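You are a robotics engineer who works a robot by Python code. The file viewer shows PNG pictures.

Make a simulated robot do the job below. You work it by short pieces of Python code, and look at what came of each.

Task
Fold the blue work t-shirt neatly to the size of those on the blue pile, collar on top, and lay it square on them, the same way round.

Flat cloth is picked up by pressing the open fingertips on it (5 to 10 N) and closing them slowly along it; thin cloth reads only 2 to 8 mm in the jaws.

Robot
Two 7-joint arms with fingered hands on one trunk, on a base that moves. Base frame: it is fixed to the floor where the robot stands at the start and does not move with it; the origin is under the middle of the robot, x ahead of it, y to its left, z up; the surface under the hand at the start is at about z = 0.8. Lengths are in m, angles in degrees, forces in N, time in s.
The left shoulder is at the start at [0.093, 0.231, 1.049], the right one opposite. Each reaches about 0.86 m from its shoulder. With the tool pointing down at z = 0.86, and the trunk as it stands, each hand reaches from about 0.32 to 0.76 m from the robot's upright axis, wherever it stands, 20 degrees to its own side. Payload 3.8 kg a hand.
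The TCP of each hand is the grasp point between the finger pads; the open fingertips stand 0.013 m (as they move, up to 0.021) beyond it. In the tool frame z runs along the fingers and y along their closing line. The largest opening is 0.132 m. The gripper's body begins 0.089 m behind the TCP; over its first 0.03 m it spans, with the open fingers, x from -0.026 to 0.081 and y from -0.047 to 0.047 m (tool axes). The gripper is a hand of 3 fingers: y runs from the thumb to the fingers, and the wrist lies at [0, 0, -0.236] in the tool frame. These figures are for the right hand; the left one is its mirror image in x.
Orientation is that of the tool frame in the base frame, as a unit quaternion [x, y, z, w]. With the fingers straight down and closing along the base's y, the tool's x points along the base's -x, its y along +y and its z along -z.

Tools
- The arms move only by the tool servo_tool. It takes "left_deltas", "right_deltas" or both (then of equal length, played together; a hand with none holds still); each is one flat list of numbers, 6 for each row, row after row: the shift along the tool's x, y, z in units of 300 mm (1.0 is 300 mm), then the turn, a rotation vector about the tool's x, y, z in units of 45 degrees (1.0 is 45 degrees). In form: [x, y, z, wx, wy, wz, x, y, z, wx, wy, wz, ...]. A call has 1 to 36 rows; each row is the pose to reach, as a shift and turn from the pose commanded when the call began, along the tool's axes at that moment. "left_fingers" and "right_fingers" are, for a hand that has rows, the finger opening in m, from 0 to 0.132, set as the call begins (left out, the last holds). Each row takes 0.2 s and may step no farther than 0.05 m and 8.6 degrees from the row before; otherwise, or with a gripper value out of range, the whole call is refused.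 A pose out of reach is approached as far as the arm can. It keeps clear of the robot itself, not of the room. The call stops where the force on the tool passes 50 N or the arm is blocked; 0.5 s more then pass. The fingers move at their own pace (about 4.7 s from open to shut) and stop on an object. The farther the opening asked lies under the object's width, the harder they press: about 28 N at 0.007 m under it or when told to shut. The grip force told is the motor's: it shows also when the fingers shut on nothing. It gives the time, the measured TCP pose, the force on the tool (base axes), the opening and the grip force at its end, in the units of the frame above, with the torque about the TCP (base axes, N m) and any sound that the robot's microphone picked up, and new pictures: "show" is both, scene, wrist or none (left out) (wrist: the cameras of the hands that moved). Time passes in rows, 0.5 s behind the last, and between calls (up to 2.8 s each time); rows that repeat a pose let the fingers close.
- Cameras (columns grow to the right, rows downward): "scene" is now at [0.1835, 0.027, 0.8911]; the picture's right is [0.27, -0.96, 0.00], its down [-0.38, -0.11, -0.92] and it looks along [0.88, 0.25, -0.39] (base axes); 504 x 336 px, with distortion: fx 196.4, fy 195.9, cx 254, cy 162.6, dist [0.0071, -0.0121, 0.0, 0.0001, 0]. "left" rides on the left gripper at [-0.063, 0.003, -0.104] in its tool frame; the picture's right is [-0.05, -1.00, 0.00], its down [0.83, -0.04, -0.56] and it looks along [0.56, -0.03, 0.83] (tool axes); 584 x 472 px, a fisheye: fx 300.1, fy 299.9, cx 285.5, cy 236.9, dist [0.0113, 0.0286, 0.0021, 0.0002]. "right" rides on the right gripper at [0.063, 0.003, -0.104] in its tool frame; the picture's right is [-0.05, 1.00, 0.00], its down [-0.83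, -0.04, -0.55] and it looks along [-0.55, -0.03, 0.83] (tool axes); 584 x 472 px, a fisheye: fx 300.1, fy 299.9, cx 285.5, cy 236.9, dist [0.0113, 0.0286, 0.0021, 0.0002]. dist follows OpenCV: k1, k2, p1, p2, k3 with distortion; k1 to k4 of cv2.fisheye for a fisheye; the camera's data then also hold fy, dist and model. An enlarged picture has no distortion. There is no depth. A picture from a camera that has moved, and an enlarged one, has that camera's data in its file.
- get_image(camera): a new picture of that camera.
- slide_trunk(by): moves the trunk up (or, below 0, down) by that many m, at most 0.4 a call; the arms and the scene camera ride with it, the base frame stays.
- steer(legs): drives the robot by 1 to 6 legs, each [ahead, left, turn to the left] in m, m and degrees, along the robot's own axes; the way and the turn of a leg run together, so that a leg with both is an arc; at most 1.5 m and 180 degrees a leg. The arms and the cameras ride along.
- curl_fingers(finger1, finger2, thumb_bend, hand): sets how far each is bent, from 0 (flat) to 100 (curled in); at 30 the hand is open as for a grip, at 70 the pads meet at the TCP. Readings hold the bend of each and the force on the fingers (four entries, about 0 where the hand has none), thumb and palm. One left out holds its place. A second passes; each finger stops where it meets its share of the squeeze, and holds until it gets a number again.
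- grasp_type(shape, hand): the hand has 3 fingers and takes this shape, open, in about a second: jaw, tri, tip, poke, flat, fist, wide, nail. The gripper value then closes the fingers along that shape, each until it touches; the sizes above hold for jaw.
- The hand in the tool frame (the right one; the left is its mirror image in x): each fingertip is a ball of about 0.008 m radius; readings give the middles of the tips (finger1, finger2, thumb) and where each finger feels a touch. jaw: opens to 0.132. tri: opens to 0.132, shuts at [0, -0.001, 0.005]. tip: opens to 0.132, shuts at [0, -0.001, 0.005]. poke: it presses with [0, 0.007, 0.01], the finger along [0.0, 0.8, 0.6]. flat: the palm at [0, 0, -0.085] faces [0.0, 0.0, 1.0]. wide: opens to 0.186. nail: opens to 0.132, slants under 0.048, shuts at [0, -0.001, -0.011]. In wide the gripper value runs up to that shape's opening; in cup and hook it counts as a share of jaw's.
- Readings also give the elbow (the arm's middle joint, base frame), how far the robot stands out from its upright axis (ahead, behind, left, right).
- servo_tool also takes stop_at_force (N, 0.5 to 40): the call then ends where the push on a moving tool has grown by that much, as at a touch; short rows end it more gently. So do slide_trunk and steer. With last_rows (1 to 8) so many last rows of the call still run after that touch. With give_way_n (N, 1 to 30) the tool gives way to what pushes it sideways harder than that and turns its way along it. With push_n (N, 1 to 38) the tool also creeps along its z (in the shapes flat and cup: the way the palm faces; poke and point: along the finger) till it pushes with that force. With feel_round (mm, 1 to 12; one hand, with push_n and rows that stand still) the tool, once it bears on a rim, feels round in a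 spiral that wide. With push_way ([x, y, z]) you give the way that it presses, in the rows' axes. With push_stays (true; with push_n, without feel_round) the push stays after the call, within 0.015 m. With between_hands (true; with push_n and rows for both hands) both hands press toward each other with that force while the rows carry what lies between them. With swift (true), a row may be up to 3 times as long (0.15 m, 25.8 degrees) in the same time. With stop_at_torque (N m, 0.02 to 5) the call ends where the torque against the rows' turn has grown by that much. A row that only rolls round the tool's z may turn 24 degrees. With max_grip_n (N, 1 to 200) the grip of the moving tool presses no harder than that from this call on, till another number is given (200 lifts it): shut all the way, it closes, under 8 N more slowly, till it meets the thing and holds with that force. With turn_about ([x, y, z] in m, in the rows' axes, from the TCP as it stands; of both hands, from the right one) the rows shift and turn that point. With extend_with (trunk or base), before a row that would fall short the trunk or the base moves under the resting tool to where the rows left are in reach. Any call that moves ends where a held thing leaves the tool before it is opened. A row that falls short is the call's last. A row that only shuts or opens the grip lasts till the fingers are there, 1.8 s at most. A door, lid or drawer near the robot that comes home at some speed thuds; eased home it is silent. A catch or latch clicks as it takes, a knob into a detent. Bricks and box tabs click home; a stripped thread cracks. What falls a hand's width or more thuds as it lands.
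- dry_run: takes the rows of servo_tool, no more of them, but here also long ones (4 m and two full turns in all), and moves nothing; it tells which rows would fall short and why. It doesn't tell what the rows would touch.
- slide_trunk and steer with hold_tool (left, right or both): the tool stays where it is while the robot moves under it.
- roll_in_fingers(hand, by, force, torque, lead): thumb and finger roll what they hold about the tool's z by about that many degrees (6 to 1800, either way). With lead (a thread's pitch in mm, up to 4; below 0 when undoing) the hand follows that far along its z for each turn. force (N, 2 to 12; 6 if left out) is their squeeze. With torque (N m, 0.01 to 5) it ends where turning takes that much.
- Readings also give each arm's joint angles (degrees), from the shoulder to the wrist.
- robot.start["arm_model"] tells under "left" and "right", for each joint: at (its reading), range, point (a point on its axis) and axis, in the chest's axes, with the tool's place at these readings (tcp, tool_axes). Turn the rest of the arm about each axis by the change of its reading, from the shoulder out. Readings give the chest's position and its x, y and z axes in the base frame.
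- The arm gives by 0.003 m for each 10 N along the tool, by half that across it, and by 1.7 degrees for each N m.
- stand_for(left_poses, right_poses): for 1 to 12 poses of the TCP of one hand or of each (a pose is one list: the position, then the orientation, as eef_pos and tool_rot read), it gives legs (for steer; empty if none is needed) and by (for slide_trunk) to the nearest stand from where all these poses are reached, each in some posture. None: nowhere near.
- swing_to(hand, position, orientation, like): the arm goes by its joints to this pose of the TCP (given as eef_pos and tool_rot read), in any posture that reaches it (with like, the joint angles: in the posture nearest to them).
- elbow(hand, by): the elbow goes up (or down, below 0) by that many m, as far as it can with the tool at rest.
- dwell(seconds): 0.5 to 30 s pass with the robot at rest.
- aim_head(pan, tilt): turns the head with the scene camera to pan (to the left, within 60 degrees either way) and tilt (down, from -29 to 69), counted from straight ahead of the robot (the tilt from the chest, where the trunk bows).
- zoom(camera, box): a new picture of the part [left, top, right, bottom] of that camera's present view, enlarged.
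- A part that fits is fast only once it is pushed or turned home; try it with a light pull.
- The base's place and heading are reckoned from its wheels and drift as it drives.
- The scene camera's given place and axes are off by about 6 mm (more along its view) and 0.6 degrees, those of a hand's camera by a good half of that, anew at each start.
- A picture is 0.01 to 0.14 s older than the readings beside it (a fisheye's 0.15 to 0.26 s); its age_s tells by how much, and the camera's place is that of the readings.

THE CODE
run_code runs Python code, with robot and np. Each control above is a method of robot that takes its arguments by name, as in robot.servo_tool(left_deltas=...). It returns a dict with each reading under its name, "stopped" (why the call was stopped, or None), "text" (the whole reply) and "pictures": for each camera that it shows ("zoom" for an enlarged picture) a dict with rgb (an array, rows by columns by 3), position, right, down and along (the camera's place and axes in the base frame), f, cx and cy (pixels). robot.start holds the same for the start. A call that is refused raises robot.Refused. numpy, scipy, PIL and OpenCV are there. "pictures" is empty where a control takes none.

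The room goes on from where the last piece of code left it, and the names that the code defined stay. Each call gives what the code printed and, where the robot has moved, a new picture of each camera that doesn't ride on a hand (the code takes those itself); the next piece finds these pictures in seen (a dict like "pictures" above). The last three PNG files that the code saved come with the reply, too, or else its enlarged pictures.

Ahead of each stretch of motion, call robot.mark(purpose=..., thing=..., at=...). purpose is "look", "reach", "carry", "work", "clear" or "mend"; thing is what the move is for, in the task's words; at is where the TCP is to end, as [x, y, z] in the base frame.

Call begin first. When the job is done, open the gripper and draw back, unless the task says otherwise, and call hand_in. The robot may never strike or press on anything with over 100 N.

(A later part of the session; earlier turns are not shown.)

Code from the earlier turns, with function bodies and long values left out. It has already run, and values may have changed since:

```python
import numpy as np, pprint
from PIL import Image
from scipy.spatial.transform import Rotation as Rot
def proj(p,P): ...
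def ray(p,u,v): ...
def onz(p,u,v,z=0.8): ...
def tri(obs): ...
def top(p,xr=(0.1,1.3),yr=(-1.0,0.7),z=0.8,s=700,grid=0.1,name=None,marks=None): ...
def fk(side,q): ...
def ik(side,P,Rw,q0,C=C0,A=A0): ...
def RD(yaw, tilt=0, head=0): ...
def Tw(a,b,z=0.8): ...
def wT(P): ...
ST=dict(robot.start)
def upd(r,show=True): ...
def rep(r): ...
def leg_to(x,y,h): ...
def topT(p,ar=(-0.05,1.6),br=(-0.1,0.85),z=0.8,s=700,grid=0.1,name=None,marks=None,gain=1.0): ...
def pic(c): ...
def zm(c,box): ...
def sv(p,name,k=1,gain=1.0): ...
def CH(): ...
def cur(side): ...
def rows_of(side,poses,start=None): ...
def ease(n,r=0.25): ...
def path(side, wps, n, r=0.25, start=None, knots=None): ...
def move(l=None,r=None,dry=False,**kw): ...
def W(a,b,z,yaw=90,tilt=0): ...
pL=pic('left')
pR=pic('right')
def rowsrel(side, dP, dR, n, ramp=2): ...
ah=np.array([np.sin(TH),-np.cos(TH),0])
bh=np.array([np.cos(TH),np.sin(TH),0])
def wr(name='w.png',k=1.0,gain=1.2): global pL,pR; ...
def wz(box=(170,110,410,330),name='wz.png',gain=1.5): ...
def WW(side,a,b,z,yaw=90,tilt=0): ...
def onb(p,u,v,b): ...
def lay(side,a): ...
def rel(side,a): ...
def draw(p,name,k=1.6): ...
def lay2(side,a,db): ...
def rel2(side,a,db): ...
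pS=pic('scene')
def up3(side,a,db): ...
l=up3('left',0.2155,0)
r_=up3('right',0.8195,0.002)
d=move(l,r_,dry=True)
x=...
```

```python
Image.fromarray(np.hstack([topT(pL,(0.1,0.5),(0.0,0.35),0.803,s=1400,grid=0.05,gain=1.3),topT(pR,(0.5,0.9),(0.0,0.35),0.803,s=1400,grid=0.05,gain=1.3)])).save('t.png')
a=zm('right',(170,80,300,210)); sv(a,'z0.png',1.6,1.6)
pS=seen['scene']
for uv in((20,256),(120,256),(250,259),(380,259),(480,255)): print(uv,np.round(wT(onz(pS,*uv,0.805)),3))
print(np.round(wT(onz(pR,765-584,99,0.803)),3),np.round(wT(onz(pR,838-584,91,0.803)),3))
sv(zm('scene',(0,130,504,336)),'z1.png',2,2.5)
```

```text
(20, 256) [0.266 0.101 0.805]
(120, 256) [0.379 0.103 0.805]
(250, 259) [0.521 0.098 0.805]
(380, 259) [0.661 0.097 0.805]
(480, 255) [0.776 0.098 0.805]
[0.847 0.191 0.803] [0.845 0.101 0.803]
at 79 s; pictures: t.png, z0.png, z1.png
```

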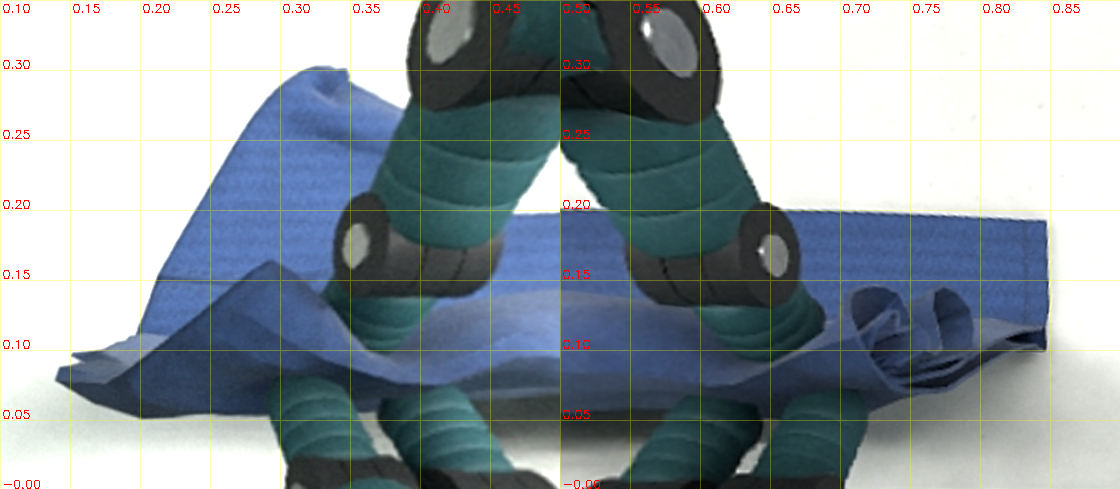

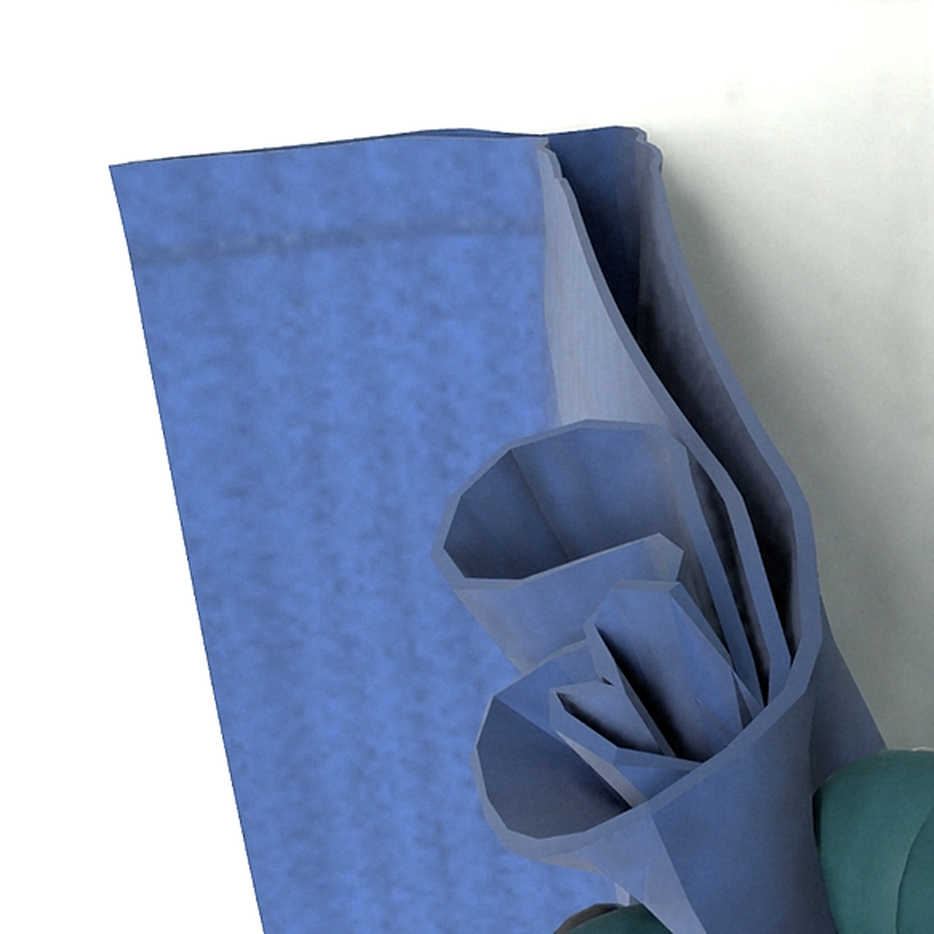

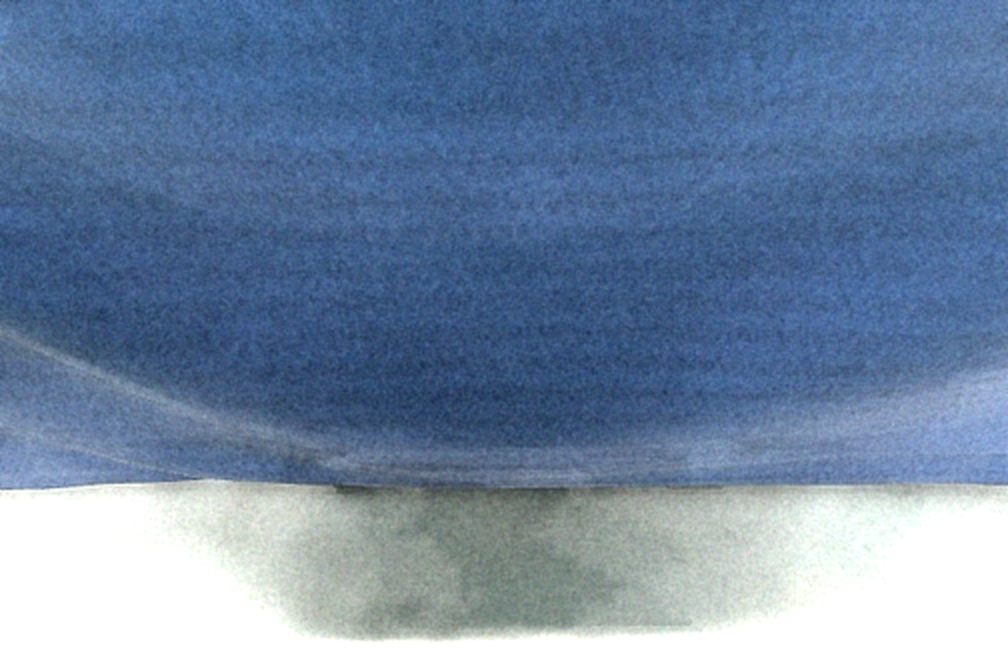

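```python
def rc(side,a,db): return path(side,[WW(side,a,0.08+db,1.097,90,-7),WW(side,a,0.048+db,1.052,90,-7)],10,r=0.25)
l=rc('left',0.2145,0);r_=rc('right',0.8205,0.0)
d=move(l,r_,dry=True)
if 'every row' in d['text']:
    x=move(l,r_); wr()
    Image.fromarray(np.hstack([topT(pL,(0.1,0.5),(-0.05,0.35),0.803,s=1400,grid=0.05,gain=1.3),topT(pR,(0.5,0.9),(-0.05,0.35),0.803,s=1400,grid=0.05,gain=1.3)])).save('t.png')
    a=zm('right',(170,70,300,200)); sv(a,'z0.png',1.3,1.6)
```

```text
every row is in reach
left fingertips at the last pose, as now bent (base frame): [[0.261, 0.259, 1.045], [0.269, 0.236, 1.046], [0.282, 0.254, 1.043]]
right fingertips at the last pose, as now bent (base frame): [[0.505, -0.323, 1.051], [0.495, -0.301, 1.051], [0.518, -0.304, 1.049]]
t 81.5 stopped None
  left abz [0.2144 0.0475 1.049 ] F [0.7, -1.2, -0.5] w 0.0012 g 28.3 q [92.9, 109.1, -57.4, 139.5, -57.4, 93.9, 55.7] elb [-0.02 -0.11  1.27]
  right abz [0.8206 0.0474 1.0549] F [-0.6, 0.9, -0.4] w 0.0032 g 27.8 q [86.7, 103.8, -47.6, 138.5, 123.3, -96.5, -120.0] elb [ 1.06 -0.1   1.26]
at 82 s; pictures: scene, w.png, t.png, z0.png
```

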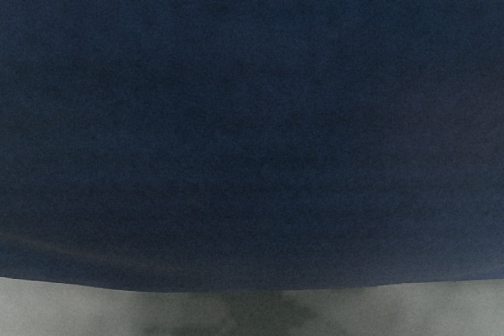

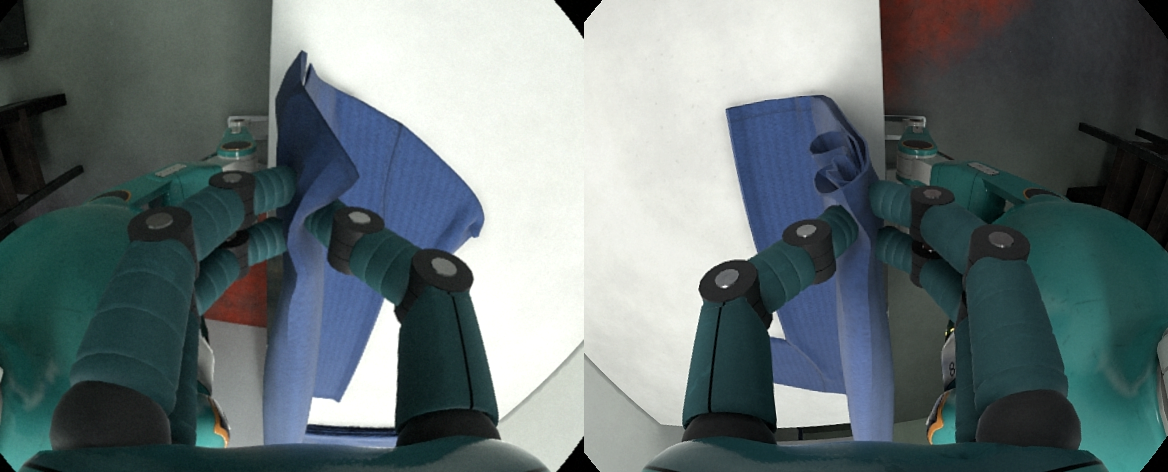

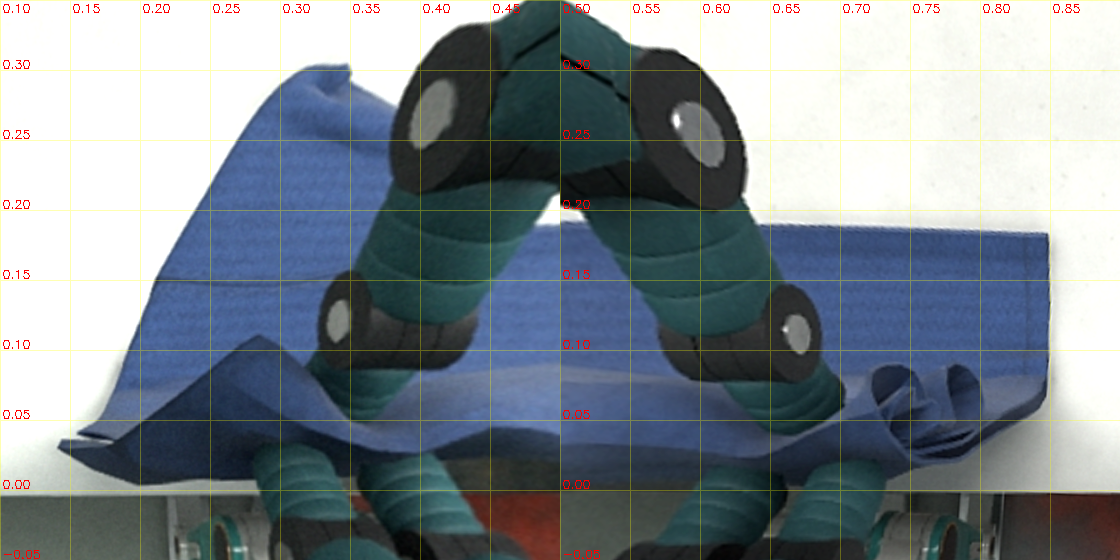

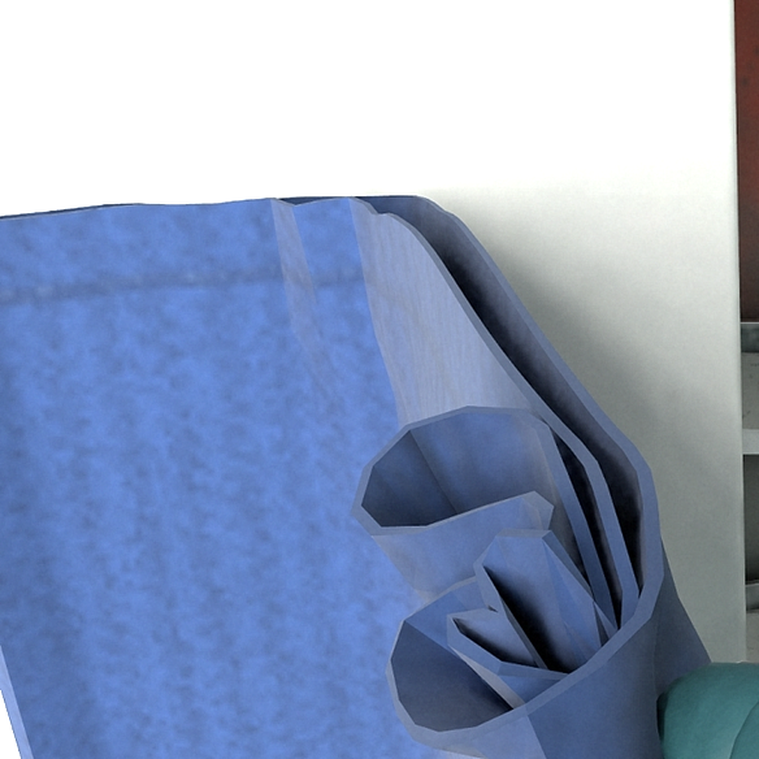

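```python
robot.mark(purpose='mend',thing='blue work t-shirt',at=Tw(0.215,0.30,0.828).tolist())
def lay3(side,a,db): return path(side,[WW(side,a,0.095+db,1.022,90,-7),WW(side,a,0.15+db,0.993,90,-8),WW(side,a,0.228+db,0.888,90,-11),WW(side,a,0.258+db,0.85,90,-13),WW(side,a,0.300+db,0.830,90,-14)],24,r=0.15)
l=lay3('left',0.2155,0); r_=lay3('right',0.8195,0.001)
d=move(l,r_,dry=True)
if 'every row' in d['text']:
    x=move(l,r_); wr(); wz((150,60,450,330))
    pS=pic('scene'); topT(pS,(0.1,0.95),(0.0,0.5),0.806,s=1300,grid=0.05,gain=1.5,name='tS.png')
```

```text
every row is in reach
left fingertips at the last pose, as now bent (base frame): [[0.494, 0.356, 0.823], [0.502, 0.334, 0.825], [0.514, 0.352, 0.82]]
right fingertips at the last pose, as now bent (base frame): [[0.737, -0.222, 0.83], [0.727, -0.201, 0.83], [0.75, -0.204, 0.826]]
t 87.2 stopped None
  left abz [0.2156 0.3003 0.8274] F [-0.1, -0.6, 0.2] w 0.0012 g 28.2 q [82.8, 61.0, -77.0, 74.4, -82.4, 86.5, 31.0] elb [0.09 0.1  1.13]
  right abz [0.818  0.3015 0.8328] F [-0.5, 0.0, 0.3] w 0.0032 g 27.3 q [79.2, 56.8, -67.4, 73.1, 91.6, -92.5, -148.4] elb [0.95 0.09 1.11]
at 88 s; pictures: scene, w.png, wz.png, tS.png
```

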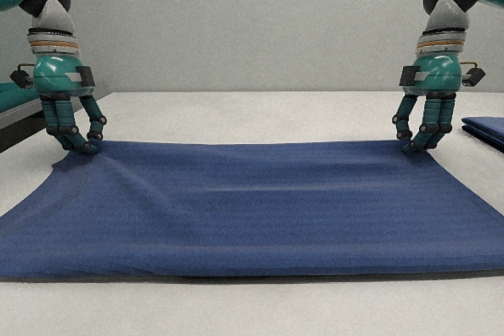

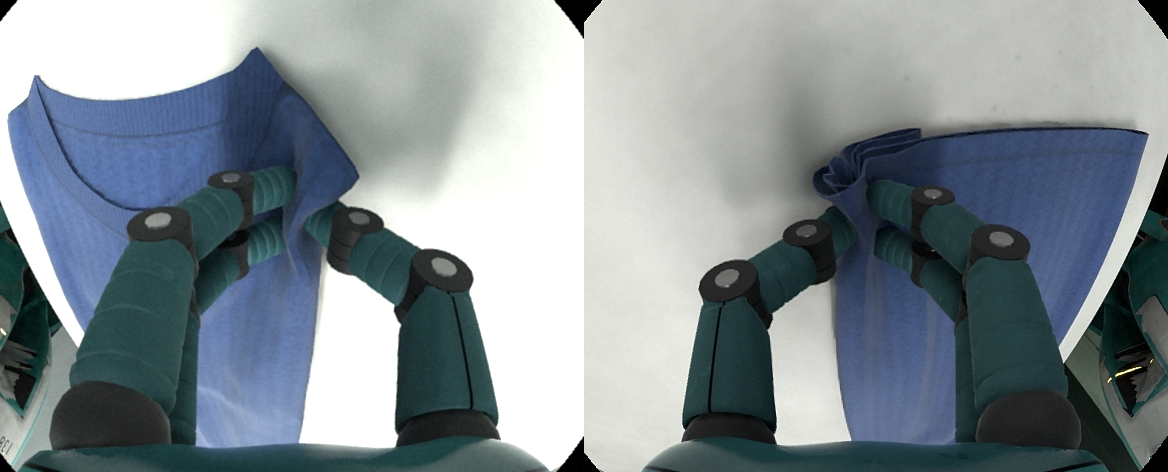

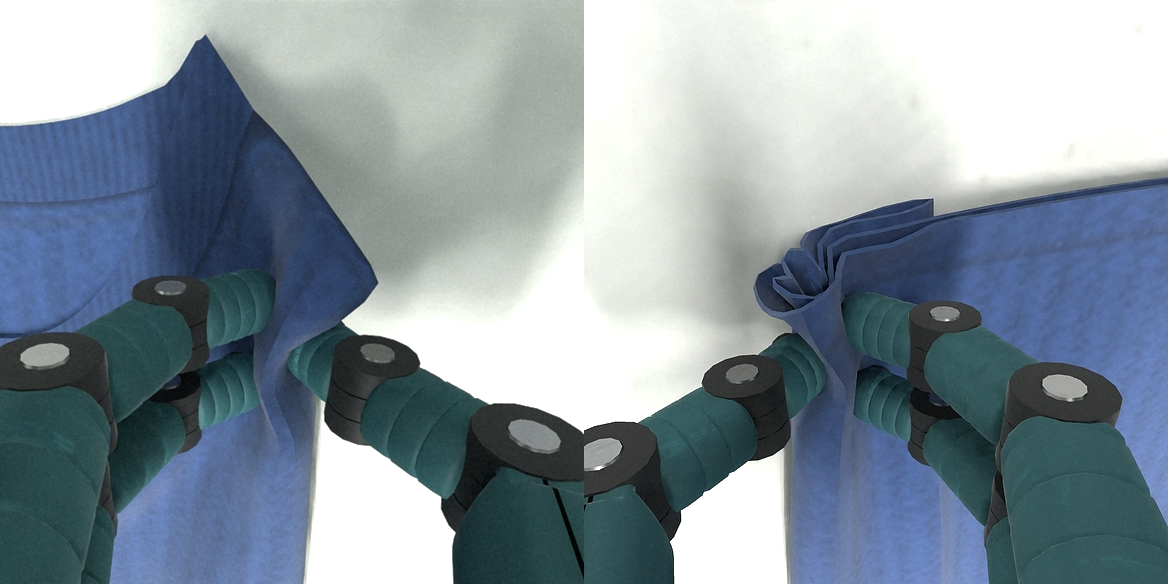

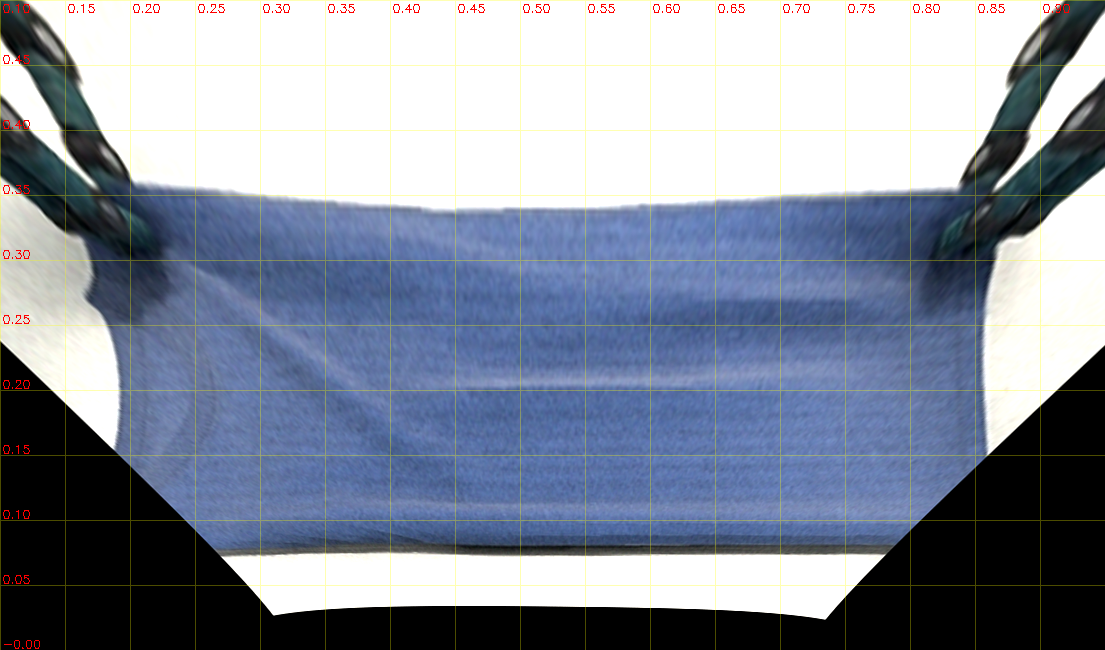

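```python
robot.mark(purpose='clear',thing='blue work t-shirt',at=Tw(0.25,0.30,0.95).tolist())
def rel3(side,a,db,da): return path(side,[WW(side,a,0.302+db,0.831,90,-14),WW(side,a,0.322+db,0.835,90,-10),WW(side,a,0.335+db,0.86,90,-4),WW(side,a+da,0.30+db,0.95,90,0)],17,r=0.05,knots=[0,0.15,0.55,0.72,1])
l=rel3('left',0.2155,0,0.01);r_=rel3('right',0.8195,0.001,-0.01)
x=move(l,r_,left_fingers=0.06,right_fingers=0.06); wr()
Image.fromarray(np.hstack([topT(pL,(0.1,0.5),(0.0,0.45),0.806,s=1400,grid=0.05,gain=1.3),topT(pR,(0.5,0.9),(0.0,0.45),0.806,s=1400,grid=0.05,gain=1.3)])).save('t.png')
wz((130,50,450,330))
```

```text
t 91.4 stopped None
  left abz [0.2248 0.3003 0.9469] F [0.1, 0.2, -0.3] w 0.0603 g 0.1 q [90.1, 73.7, -71.4, 95.0, -84.5, 86.9, 41.9] elb [0.05 0.06 1.2 ]
  right abz [0.8098 0.3011 0.9529] F [-0.1, -0.1, 0.1] w 0.0603 g 0.1 q [86.3, 69.3, -63.2, 93.5, 92.3, -92.2, -136.7] elb [0.99 0.06 1.18]
at 91 s; pictures: scene, w.png, t.png, wz.png
```

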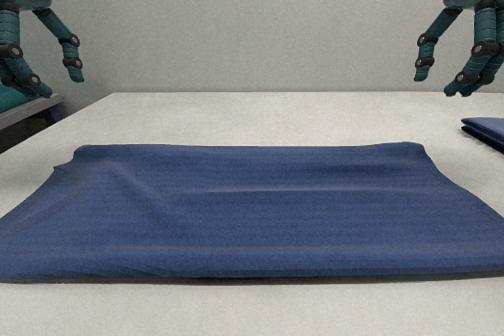

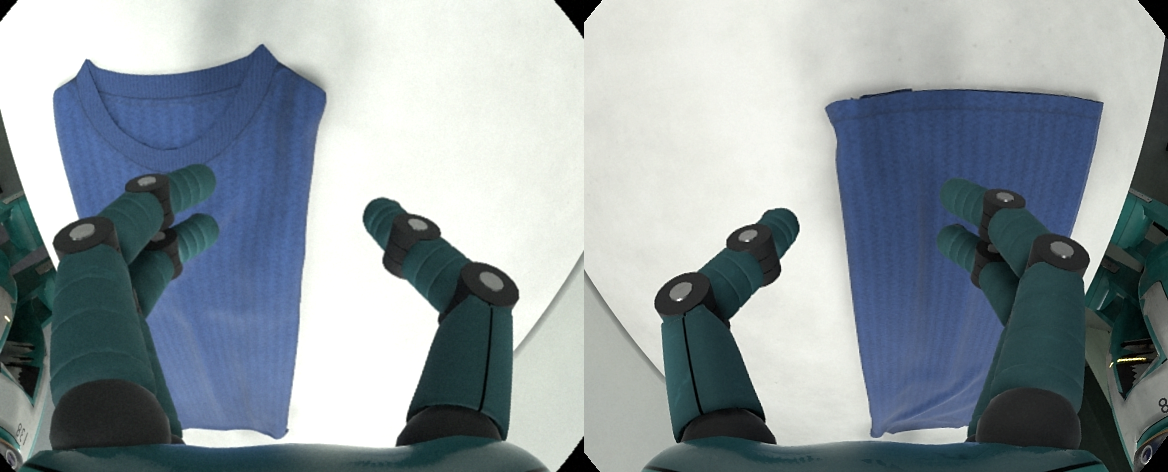

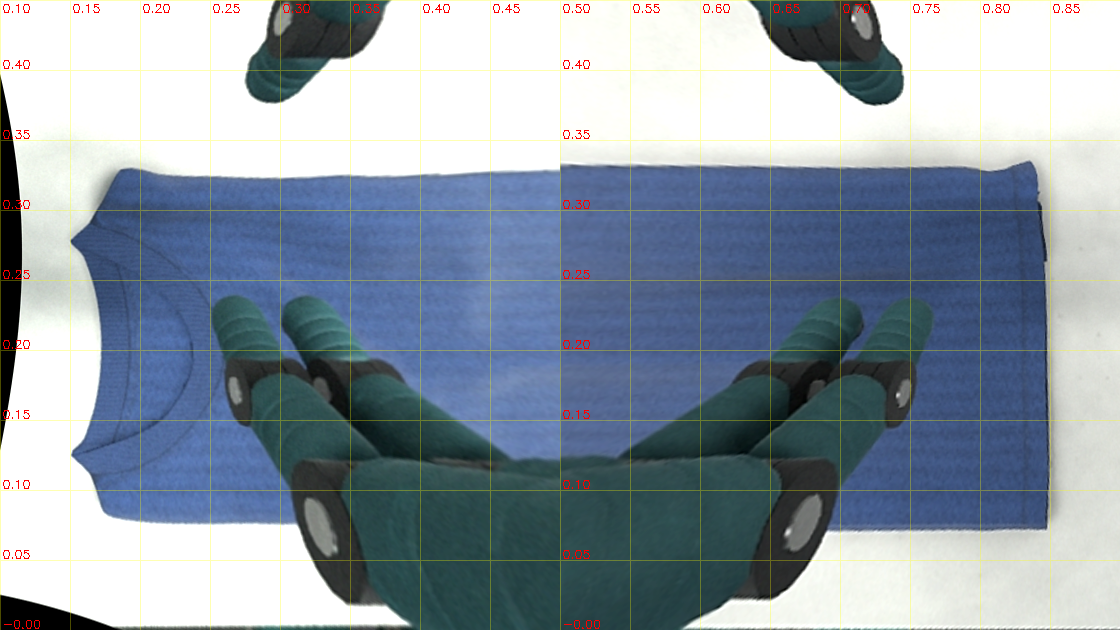

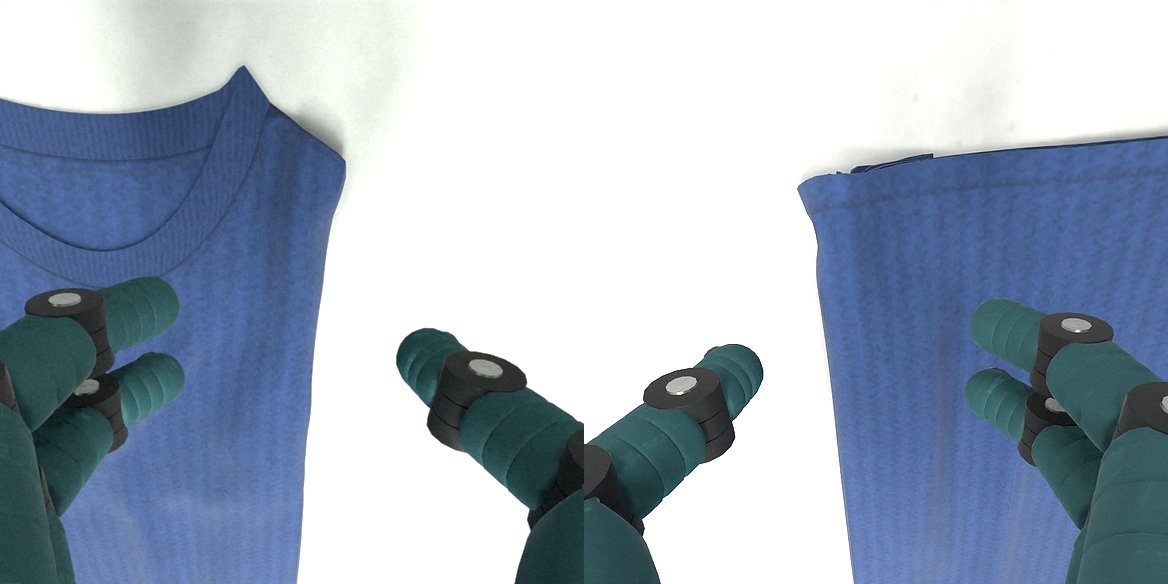

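```python
a=zm('right',(230,70,340,130)); sv(a,'z0.png',1.9,2.2)
b=zm('scene',(330,125,470,195)); c=zm('scene',(40,125,180,195))
Image.fromarray(np.clip(np.vstack([b['rgb'],c['rgb']])*2.0,0,255).astype('u1')).resize((1008,2*(c['rgb'].shape[0]+b['rgb'].shape[0]))).save('z1.png')
d=zm('left',(250,370,330,450)); e=zm('right',(260,370,340,450))
Image.fromarray(np.clip(np.hstack([d['rgb'],e['rgb']])*1.5,0,255).astype('u1')).save('z2.png')
```

```text
at 91 s; pictures: z0.png, z1.png, z2.png
```

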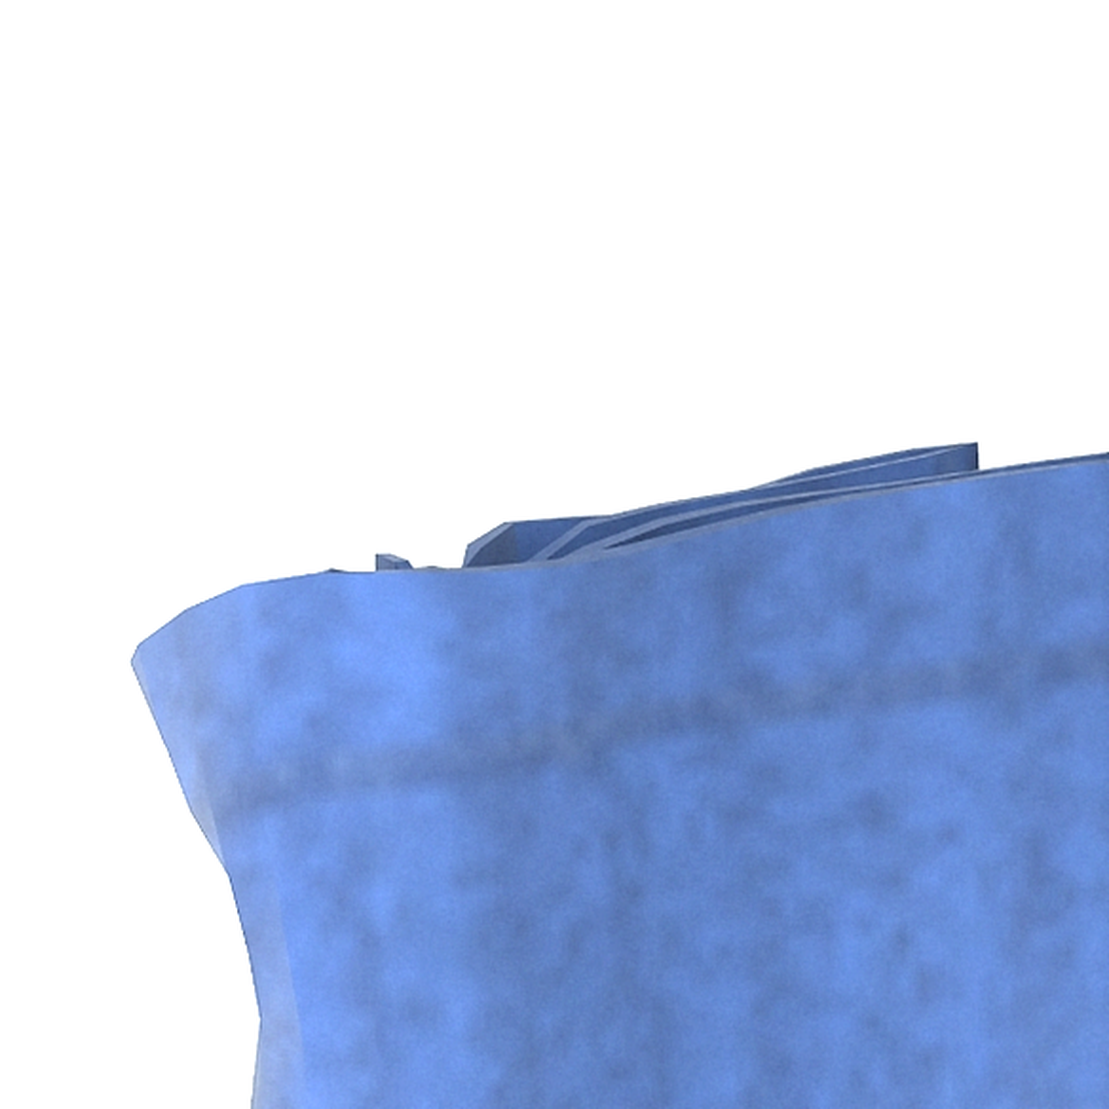

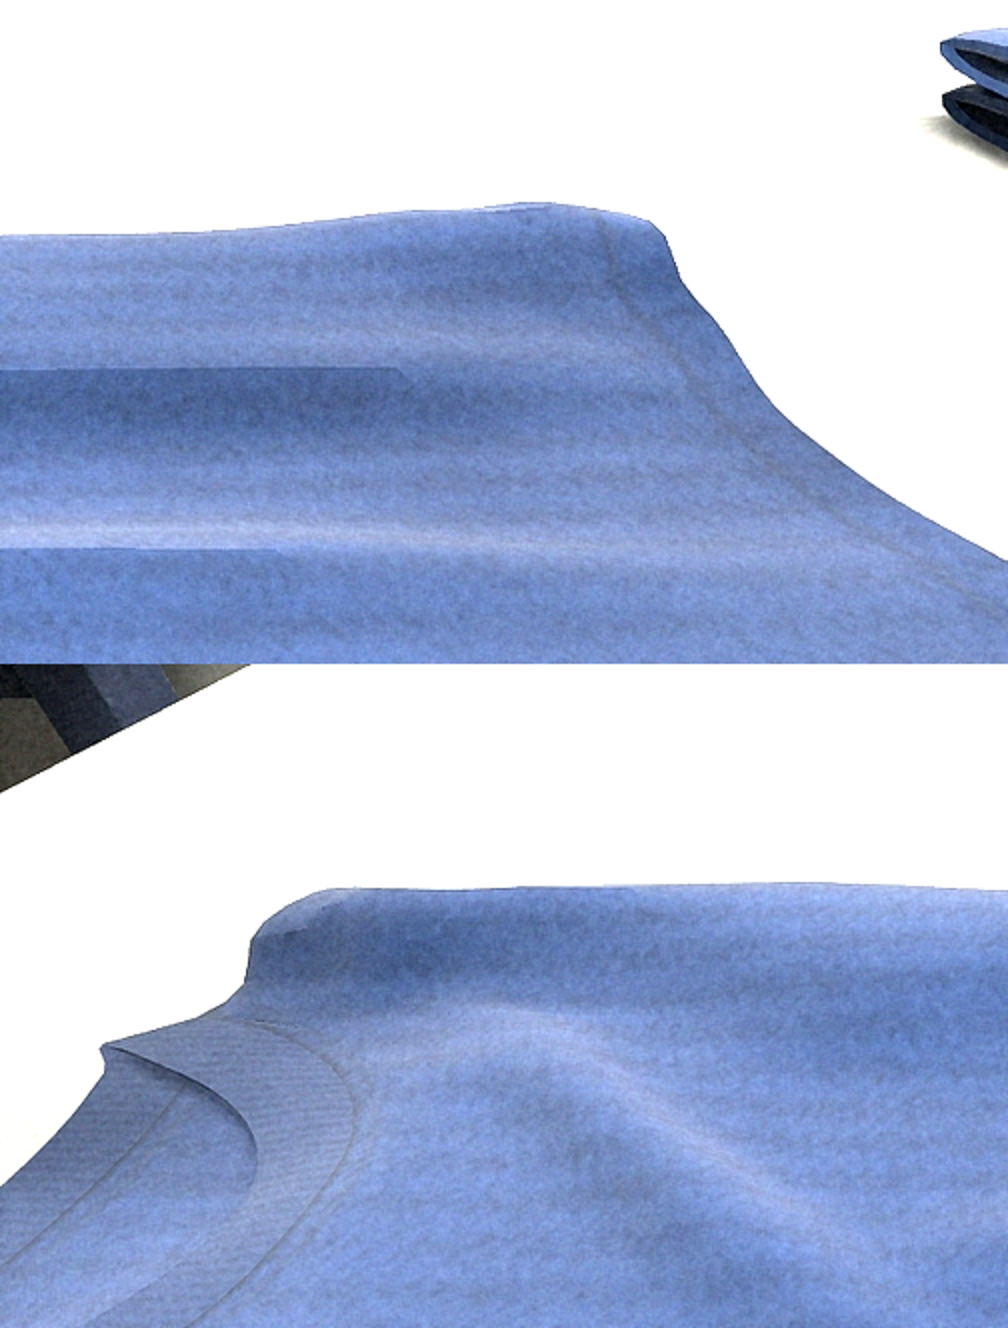

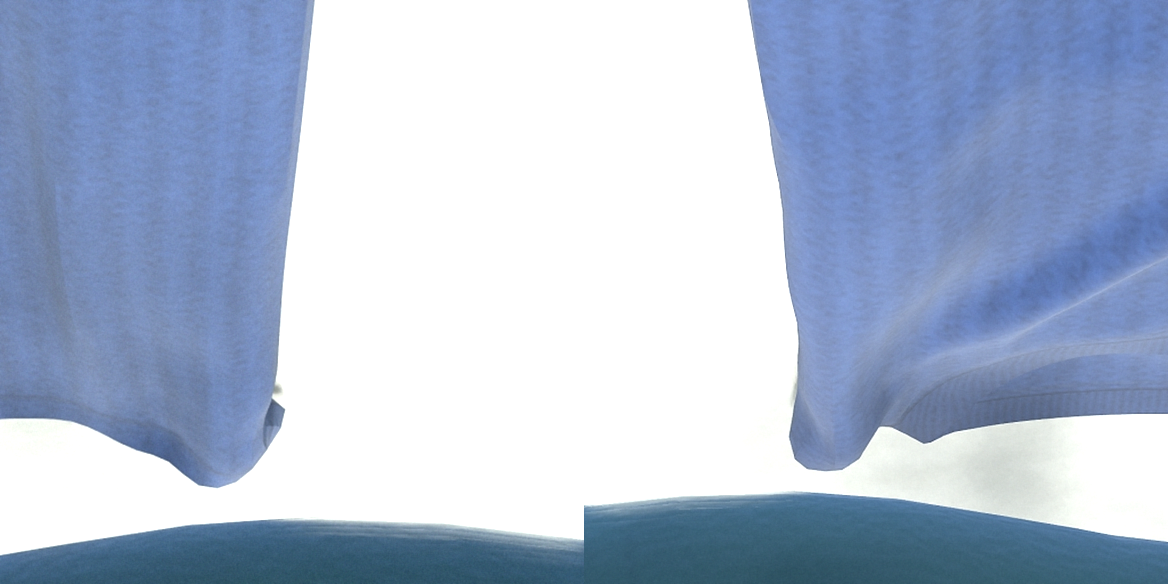

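```python
def chest(a,b,hd,low):
    # low: 0 present height, 1 start height
    p=np.array([0.0084,0,1.1568])*(1-low)+np.array([0.0499,0,1.032])*low; pit=14.8*(1-low)+30.4*low
    Rz=Rot.from_euler('z',23+hd,degrees=True).as_matrix()
    return Tw(a,b,0)+Rz@p, Rz@Rot.from_euler('y',pit,degrees=True).as_matrix()
def scan(side,st,poses,q):
    C,A=chest(*st)
    for a,b,z,yaw,t in poses:
        q,e,ea=ik(side,Tw(a,b,z),RD(yaw,t,23),q,C,A); el=wT(C+A@fk(side,q)[2][3])
        print(side,st,(a,b,z,yaw,t),np.round(q).astype(int).tolist(),'err',round(e,1),round(ea,1),'elb',np.round(el,2))
    return q
ql=scan('left',(0.44,-0.29,0,0),[(0.52,0.277,0.86,0,0),(0.52,0.225,0.815,0,0),(0.4,0.225,1.0,0,0),(0.27,0.225,1.19,0,0),(0.23,0.2,1.22,45,8),(0.22,0.16,1.23,90,15)],np.array(ST['left_joint angles']))
qr=scan('right',(0.44,-0.29,0,0),[(0.6,0.15,0.9,45,0),(0.52,0.127,0.86,0,0),(0.52,0.075,0.815,0,0),(0.4,0.075,1.0,0,0),(0.27,0.075,1.19,0,0),(0.34,0.1,1.22,45,8),(0.37,0.16,1.23,90,15)],np.array(ST['right_joint angles']))
for st in((1.04,-0.22,-8),(1.08,-0.21,-5)):
    for side,q,a in(('left',ql,1.11),('right',qr,1.26)):
        q=scan(side,st+(0,),[(a,0.06,1.22,93,15),(a,0.2,1.08,93,5)],q)
        q=scan(side,st+(1,),[(a,0.2,1.08,93,5),(a-0.01,0.42,0.86,93,-10),(a-0.01,0.44,0.86,93,-5)],q)
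```

```text
left (0.44, -0.29, 0, 0) (0.52, 0.277, 0.86, 0, 0) [103, 7, -80, 36, -89, 82, -39] err 0.0 0.0 elb [0.31 0.07 1.14]
left (0.44, -0.29, 0, 0) (0.52, 0.225, 0.815, 0, 0) [98, 13, -83, 58, -93, 78, -25] err 0.0 0.0 elb [0.27 0.08 1.11]
left (0.44, -0.29, 0, 0) (0.4, 0.225, 1.0, 0, 0) [108, 40, -74, 82, -82, 93, -24] err 0.0 0.0 elb [0.14 0.08 1.22]
left (0.44, -0.29, 0, 0) (0.27, 0.225, 1.19, 0, 0) [123, 56, -71, 74, -70, 111, -40] err 0.0 0.0 elb [0.08 0.03 1.31]
left (0.44, -0.29, 0, 0) (0.23, 0.2, 1.22, 45, 8) [127, 68, -73, 87, -70, 107, 6] err 0.0 0.0 elb [ 0.03 -0.02  1.33]
left (0.44, -0.29, 0, 0) (0.22, 0.16, 1.23, 90, 15) [132, 77, -74, 101, -68, 102, 57] err 0.0 0.0 elb [-0.01 -0.06  1.34]
right (0.44, -0.29, 0, 0) (0.6, 0.15, 0.9, 45, 0) [84, 59, -65, 112, 85, -90, -65] err 0.0 0.0 elb [0.87 0.02 1.14]
right (0.44, -0.29, 0, 0) (0.52, 0.127, 0.86, 0, 0) [81, 45, -66, 110, 78, -92, -10] err 0.0 0.0 elb [0.81 0.05 1.09]
right (0.44, -0.29, 0, 0) (0.52, 0.075, 0.815, 0, 0) [76, 45, -70, 118, 71, -90, -2] err 0.0 0.0 elb [0.82 0.04 1.06]
right (0.44, -0.29, 0, 0) (0.4, 0.075, 1.0, 0, 0) [99, 28, -58, 106, 91, -105, 8] err 0.0 0.0 elb [0.69 0.09 1.16]
right (0.44, -0.29, 0, 0) (0.27, 0.075, 1.19, 0, 0) [132, 9, -55, 60, 104, -112, -4] err 0.0 0.0 elb [0.54 0.03 1.31]
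right (0.44, -0.29, 0, 0) (0.34, 0.1, 1.22, 45, 8) [132, 23, -57, 75, 104, -112, -48] err 0.0 0.0 elb [0.61 0.04 1.33]
right (0.44, -0.29, 0, 0) (0.37, 0.16, 1.23, 90, 15) [130, 27, -58, 73, 96, -111, -102] err 0.0 0.0 elb [0.63 0.04 1.33]
left (1.04, -0.22, -8, 0) (1.11, 0.06, 1.22, 93, 15) [152, 43, -76, 107, -53, 93, 110] err 0.0 0.0 elb [0.82 0.07 1.43]
left (1.04, -0.22, -8, 0) (1.11, 0.2, 1.08, 93, 5) [131, 42, -87, 98, -66, 83, 92] err 0.0 0.0 elb [0.81 0.15 1.34]
left (1.04, -0.22, -8, 1) (1.11, 0.2, 1.08, 93, 5) [151, 44, -73, 91, -61, 104, 96] err 0.0 0.0 elb [0.82 0.17 1.23]
left (1.04, -0.22, -8, 1) (1.1, 0.42, 0.86, 93, -10) [128, 19, -85, 21, -73, 101, 41] err 0.0 0.0 elb [0.94 0.21 1.07]
left (1.04, -0.22, -8, 1) (1.1, 0.44, 0.86, 93, -5) [128, 19, -86, 21, -75, 97, 41] err 0.0 0.0 elb [0.94 0.21 1.07]
right (1.04, -0.22, -8, 0) (1.26, 0.06, 1.22, 93, 15) [117, 74, -39, 125, 124, -112, -102] err 0.0 0.0 elb [ 1.52 -0.03  1.31]
right (1.04, -0.22, -8, 0) (1.26, 0.2, 1.08, 93, 5) [101, 63, -55, 109, 101, -103, -120] err 0.0 0.0 elb [1.5  0.03 1.23]
right (1.04, -0.22, -8, 1) (1.26, 0.2, 1.08, 93, 5) [138, 70, -61, 103, 117, -112, -119] err 0.0 0.0 elb [1.49 0.05 1.18]
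right (1.04, -0.22, -8, 1) (1.25, 0.42, 0.86, 93, -10) [125, 26, -80, 21, 98, -104, -169] err 0.0 0.0 elb [1.29 0.17 1.07]
right (1.04, -0.22, -8, 1) (1.25, 0.44, 0.86, 93, -5) [125, 26, -80, 21, 97, -99, -169] err 0.0 0.0 elb [1.29 0.17 1.07]
left (1.08, -0.21, -5, 0) (1.11, 0.06, 1.22, 93, 15) [151, 47, -72, 112, -53, 94, 109] err 0.0 0.0 elb [0.82 0.07 1.43]
left (1.08, -0.21, -5, 0) (1.11, 0.2, 1.08, 93, 5) [129, 45, -85, 103, -67, 84, 92] err 0.0 0.0 elb [0.81 0.14 1.33]
left (1.08, -0.21, -5, 1) (1.11, 0.2, 1.08, 93, 5) [152, 48, -74, 96, -59, 102, 94] err 0.0 0.0 elb [0.82 0.17 1.24]
left (1.08, -0.21, -5, 1) (1.1, 0.42, 0.86, 93, -10) [128, 26, -86, 36, -71, 98, 46] err 0.0 0.0 elb [0.92 0.22 1.08]
left (1.08, -0.21, -5, 1) (1.1, 0.44, 0.86, 93, -5) [128, 27, -87, 37, -73, 95, 45] err 0.0 0.0 elb [0.92 0.22 1.08]
right (1.08, -0.21, -5, 0) (1.26, 0.06, 1.22, 93, 15) [122, 70, -40, 127, 127, -112, -91] err 0.0 0.0 elb [1.53 0.02 1.32]
right (1.08, -0.21, -5, 0) (1.26, 0.2, 1.08, 93, 5) [102, 63, -56, 113, 102, -103, -112] err 0.0 0.0 elb [1.52 0.06 1.23]
right (1.08, -0.21, -5, 1) (1.26, 0.2, 1.08, 93, 5) [139, 68, -59, 106, 119, -112, -110] err 0.0 0.0 elb [1.51 0.09 1.18]
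right (1.08, -0.21, -5, 1) (1.25, 0.42, 0.86, 93, -10) [123, 35, -77, 41, 99, -103, -154] err 0.0 0.0 elb [1.36 0.19 1.07]
right (1.08, -0.21, -5, 1) (1.25, 0.44, 0.86, 93, -5) [123, 35, -77, 41, 97, -98, -154] err 0.0 0.0 elb [1.37 0.19 1.07]
at 91 s; pictures: none, as the robot has not moved
```

```python
robot.mark(purpose='reach',thing='blue work t-shirt',at=Tw(0.519,0.278,0.82).tolist())
g=Tw(0.45,-0.285); x=upd(robot.steer(legs=[leg_to(g[0],g[1],23.0)])); print(x['robot x, y, heading'])
l=path('left',[WW('left',0.40,0.275,0.92,35,0),WW('left',0.519,0.278,0.87,0,0)],15); r_=path('right',[WW('right',0.60,0.145,0.92,35,0),WW('right',0.519,0.122,0.87,0,0)],15)
d=move(l,r_,dry=True)
if 'every row' in d['text']:
    x=move(l,r_,left_fingers=0.055,right_fingers=0.055); wr()
    Image.fromarray(np.vstack([topT(p,(0.1,0.9),(0.0,0.4),0.808,s=1400,grid=0.05,gain=1.3) for p in(pL,pR)])).save('t.png')
```

```text
t 93.1 stopped None
  left abz [0.1475 0.2239 0.9473] F [-0.3, -0.2, -0.1] w 0.0603 g 0.1 q [90.1, 73.7, -71.4, 94.8, -84.5, 87.0, 41.8] elb [-0.03 -0.02  1.2 ]
  right abz [0.7321 0.2305 0.9534] F [-0.2, -0.4, 0.2] w 0.0603 g 0.0 q [86.3, 69.2, -63.1, 93.3, 92.4, -92.2, -136.8] elb [ 0.92 -0.    1.18]
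[0.053, -0.0985, 23.0]
Traceback (most recent call last):
  File "code38", line 5, in <module>
    d=move(l,r_,dry=True)
  File "code12", line 26, in move
    if l is not None:a['left_deltas']=rows_of('left',l)
                                      ~~~~~~~^^^^^^^^^^
  File "code12", line 8, in rows_of
    assert Rot.from_matrix(Rp.T@Rm).magnitude()<np.radians(8.55),('turn',np.degrees(Rot.from_matrix(Rp.T@Rm).magnitude()))
           ^^^^^^^^^^^^^^^^^^^^^^^^^^^^^^^^^^^^^^^^^^^^^^^^^^^^^
AssertionError: ('turn', np.float64(8.615637514136006))
at 93 s; pictures: scene
```

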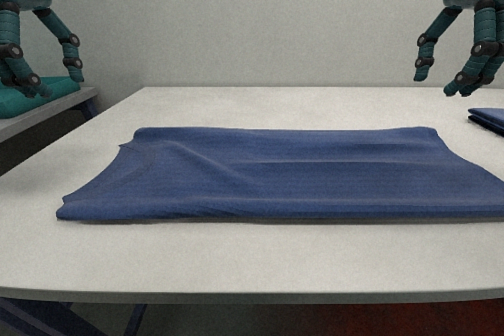

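```python
l=path('left',[WW('left',0.40,0.275,0.92,30,0),WW('left',0.519,0.278,0.87,0,0)],17); r_=path('right',[WW('right',0.60,0.145,0.92,35,0),WW('right',0.519,0.122,0.87,0,0)],17)
d=move(l,r_,dry=True)
if 'every row' in d['text']:
    x=move(l,r_,left_fingers=0.055,right_fingers=0.055); wr()
    Image.fromarray(np.vstack([topT(p,(0.1,0.9),(0.0,0.4),0.808,s=1400,grid=0.05,gain=1.3) for p in(pL,pR)])).save('t.png')
```

```text
every row is in reach
left fingertips at the last pose, as now bent (base frame): [[0.598, 0.098, 0.862], [0.576, 0.089, 0.862], [0.617, 0.023, 0.863]]
right fingertips at the last pose, as now bent (base frame): [[0.433, 0.028, 0.867], [0.455, 0.037, 0.868], [0.474, -0.038, 0.869]]
t 96.8 stopped None
  left abz [0.5189 0.2777 0.8673] F [0.0, 0.0, 0.2] w 0.0554 g 0.0 q [100.9, 9.6, -76.3, 42.1, -92.3, 84.2, -37.1] elb [0.3  0.08 1.14]
  right abz [0.519  0.1224 0.8727] F [0.1, -0.3, 0.4] w 0.0551 g 0.0 q [85.0, 44.8, -69.3, 111.6, 80.1, -90.0, -6.3] elb [0.81 0.06 1.11]
at 97 s; pictures: scene, w.png, t.png
```

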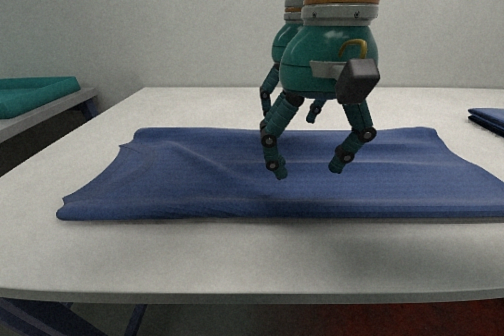

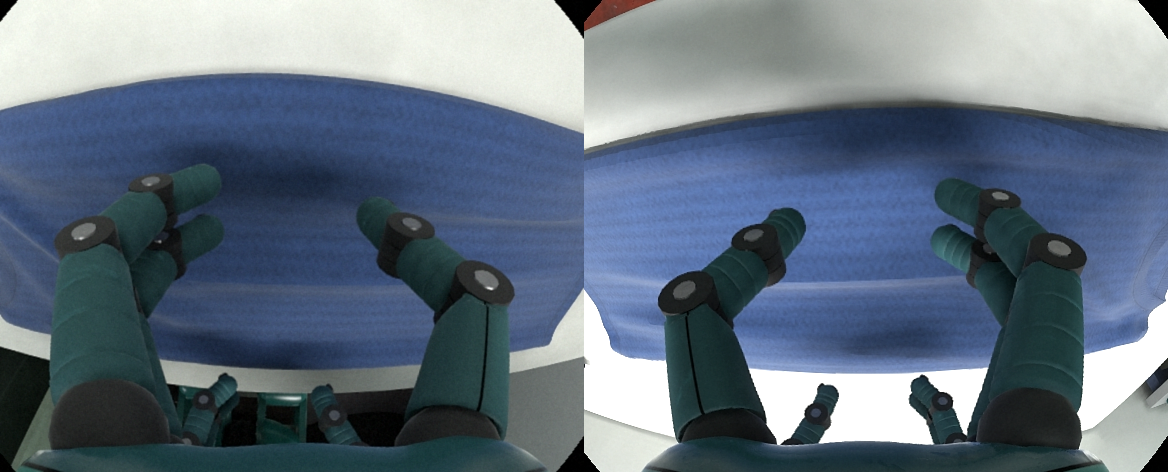

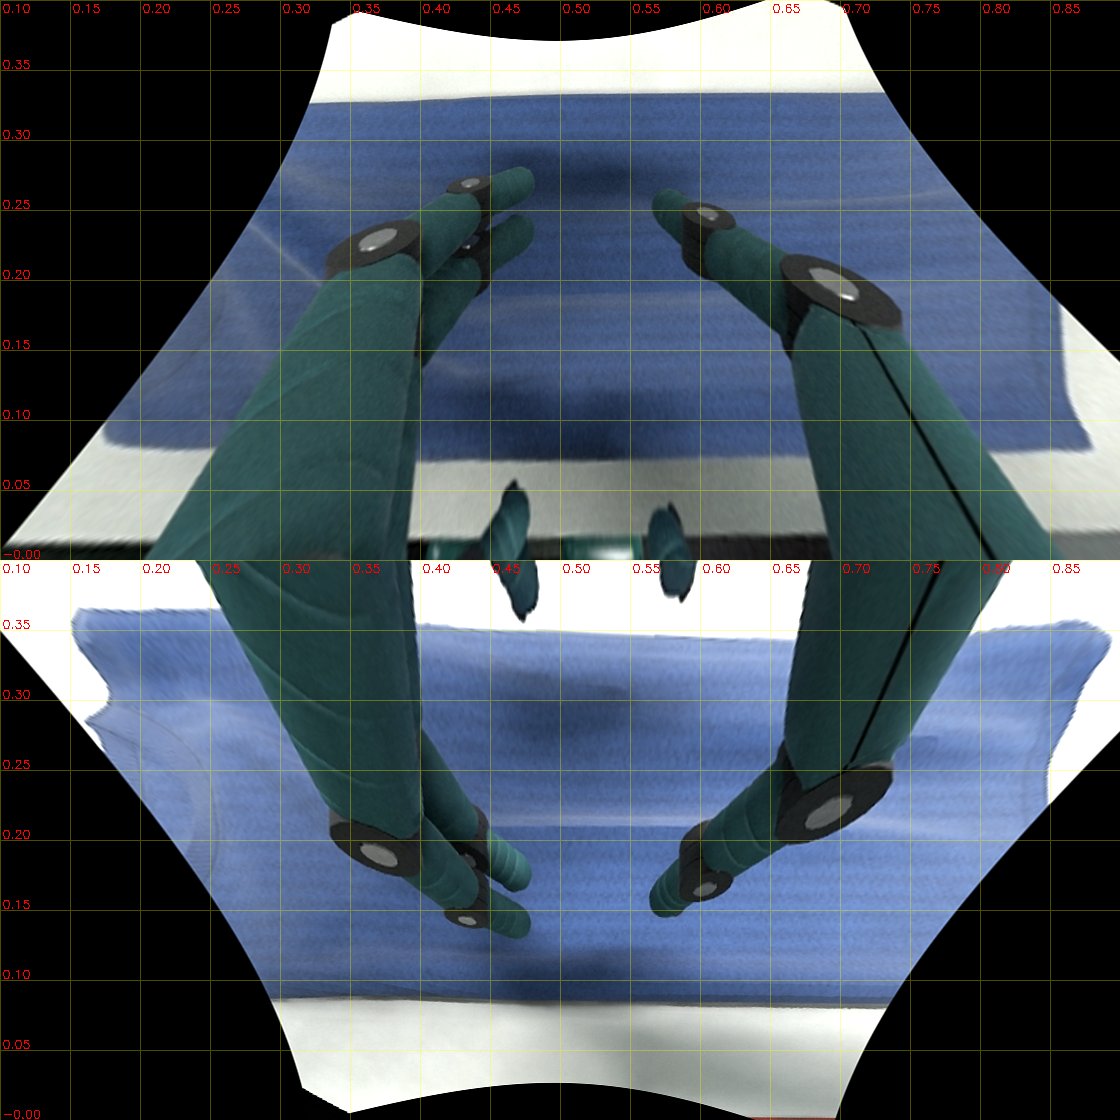

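```python
pS=pic('scene'); topT(pS,(-0.05,0.95),(-0.05,0.5),0.803,s=1150,grid=0.05,gain=1.3,name='tS.png')
a=zm('right',(520,240,584,350)); b=zm('right',(0,260,64,370)); c=zm('left',(520,260,584,370))
Image.fromarray(np.vstack([np.hstack([topT(a,(0.1,0.3),(0.15,0.4),0.803,s=1800,grid=0.02,gain=1.2),topT(b,(0.75,0.95),(0.15,0.4),0.803,s=1800,grid=0.02,gain=1.2),topT(c,(0.75,0.95),(0.05,0.3),0.803,s=1800,grid=0.02,gain=1.2)])])).save('t.png')
```

```text
at 97 s; pictures: tS.png, t.png
```

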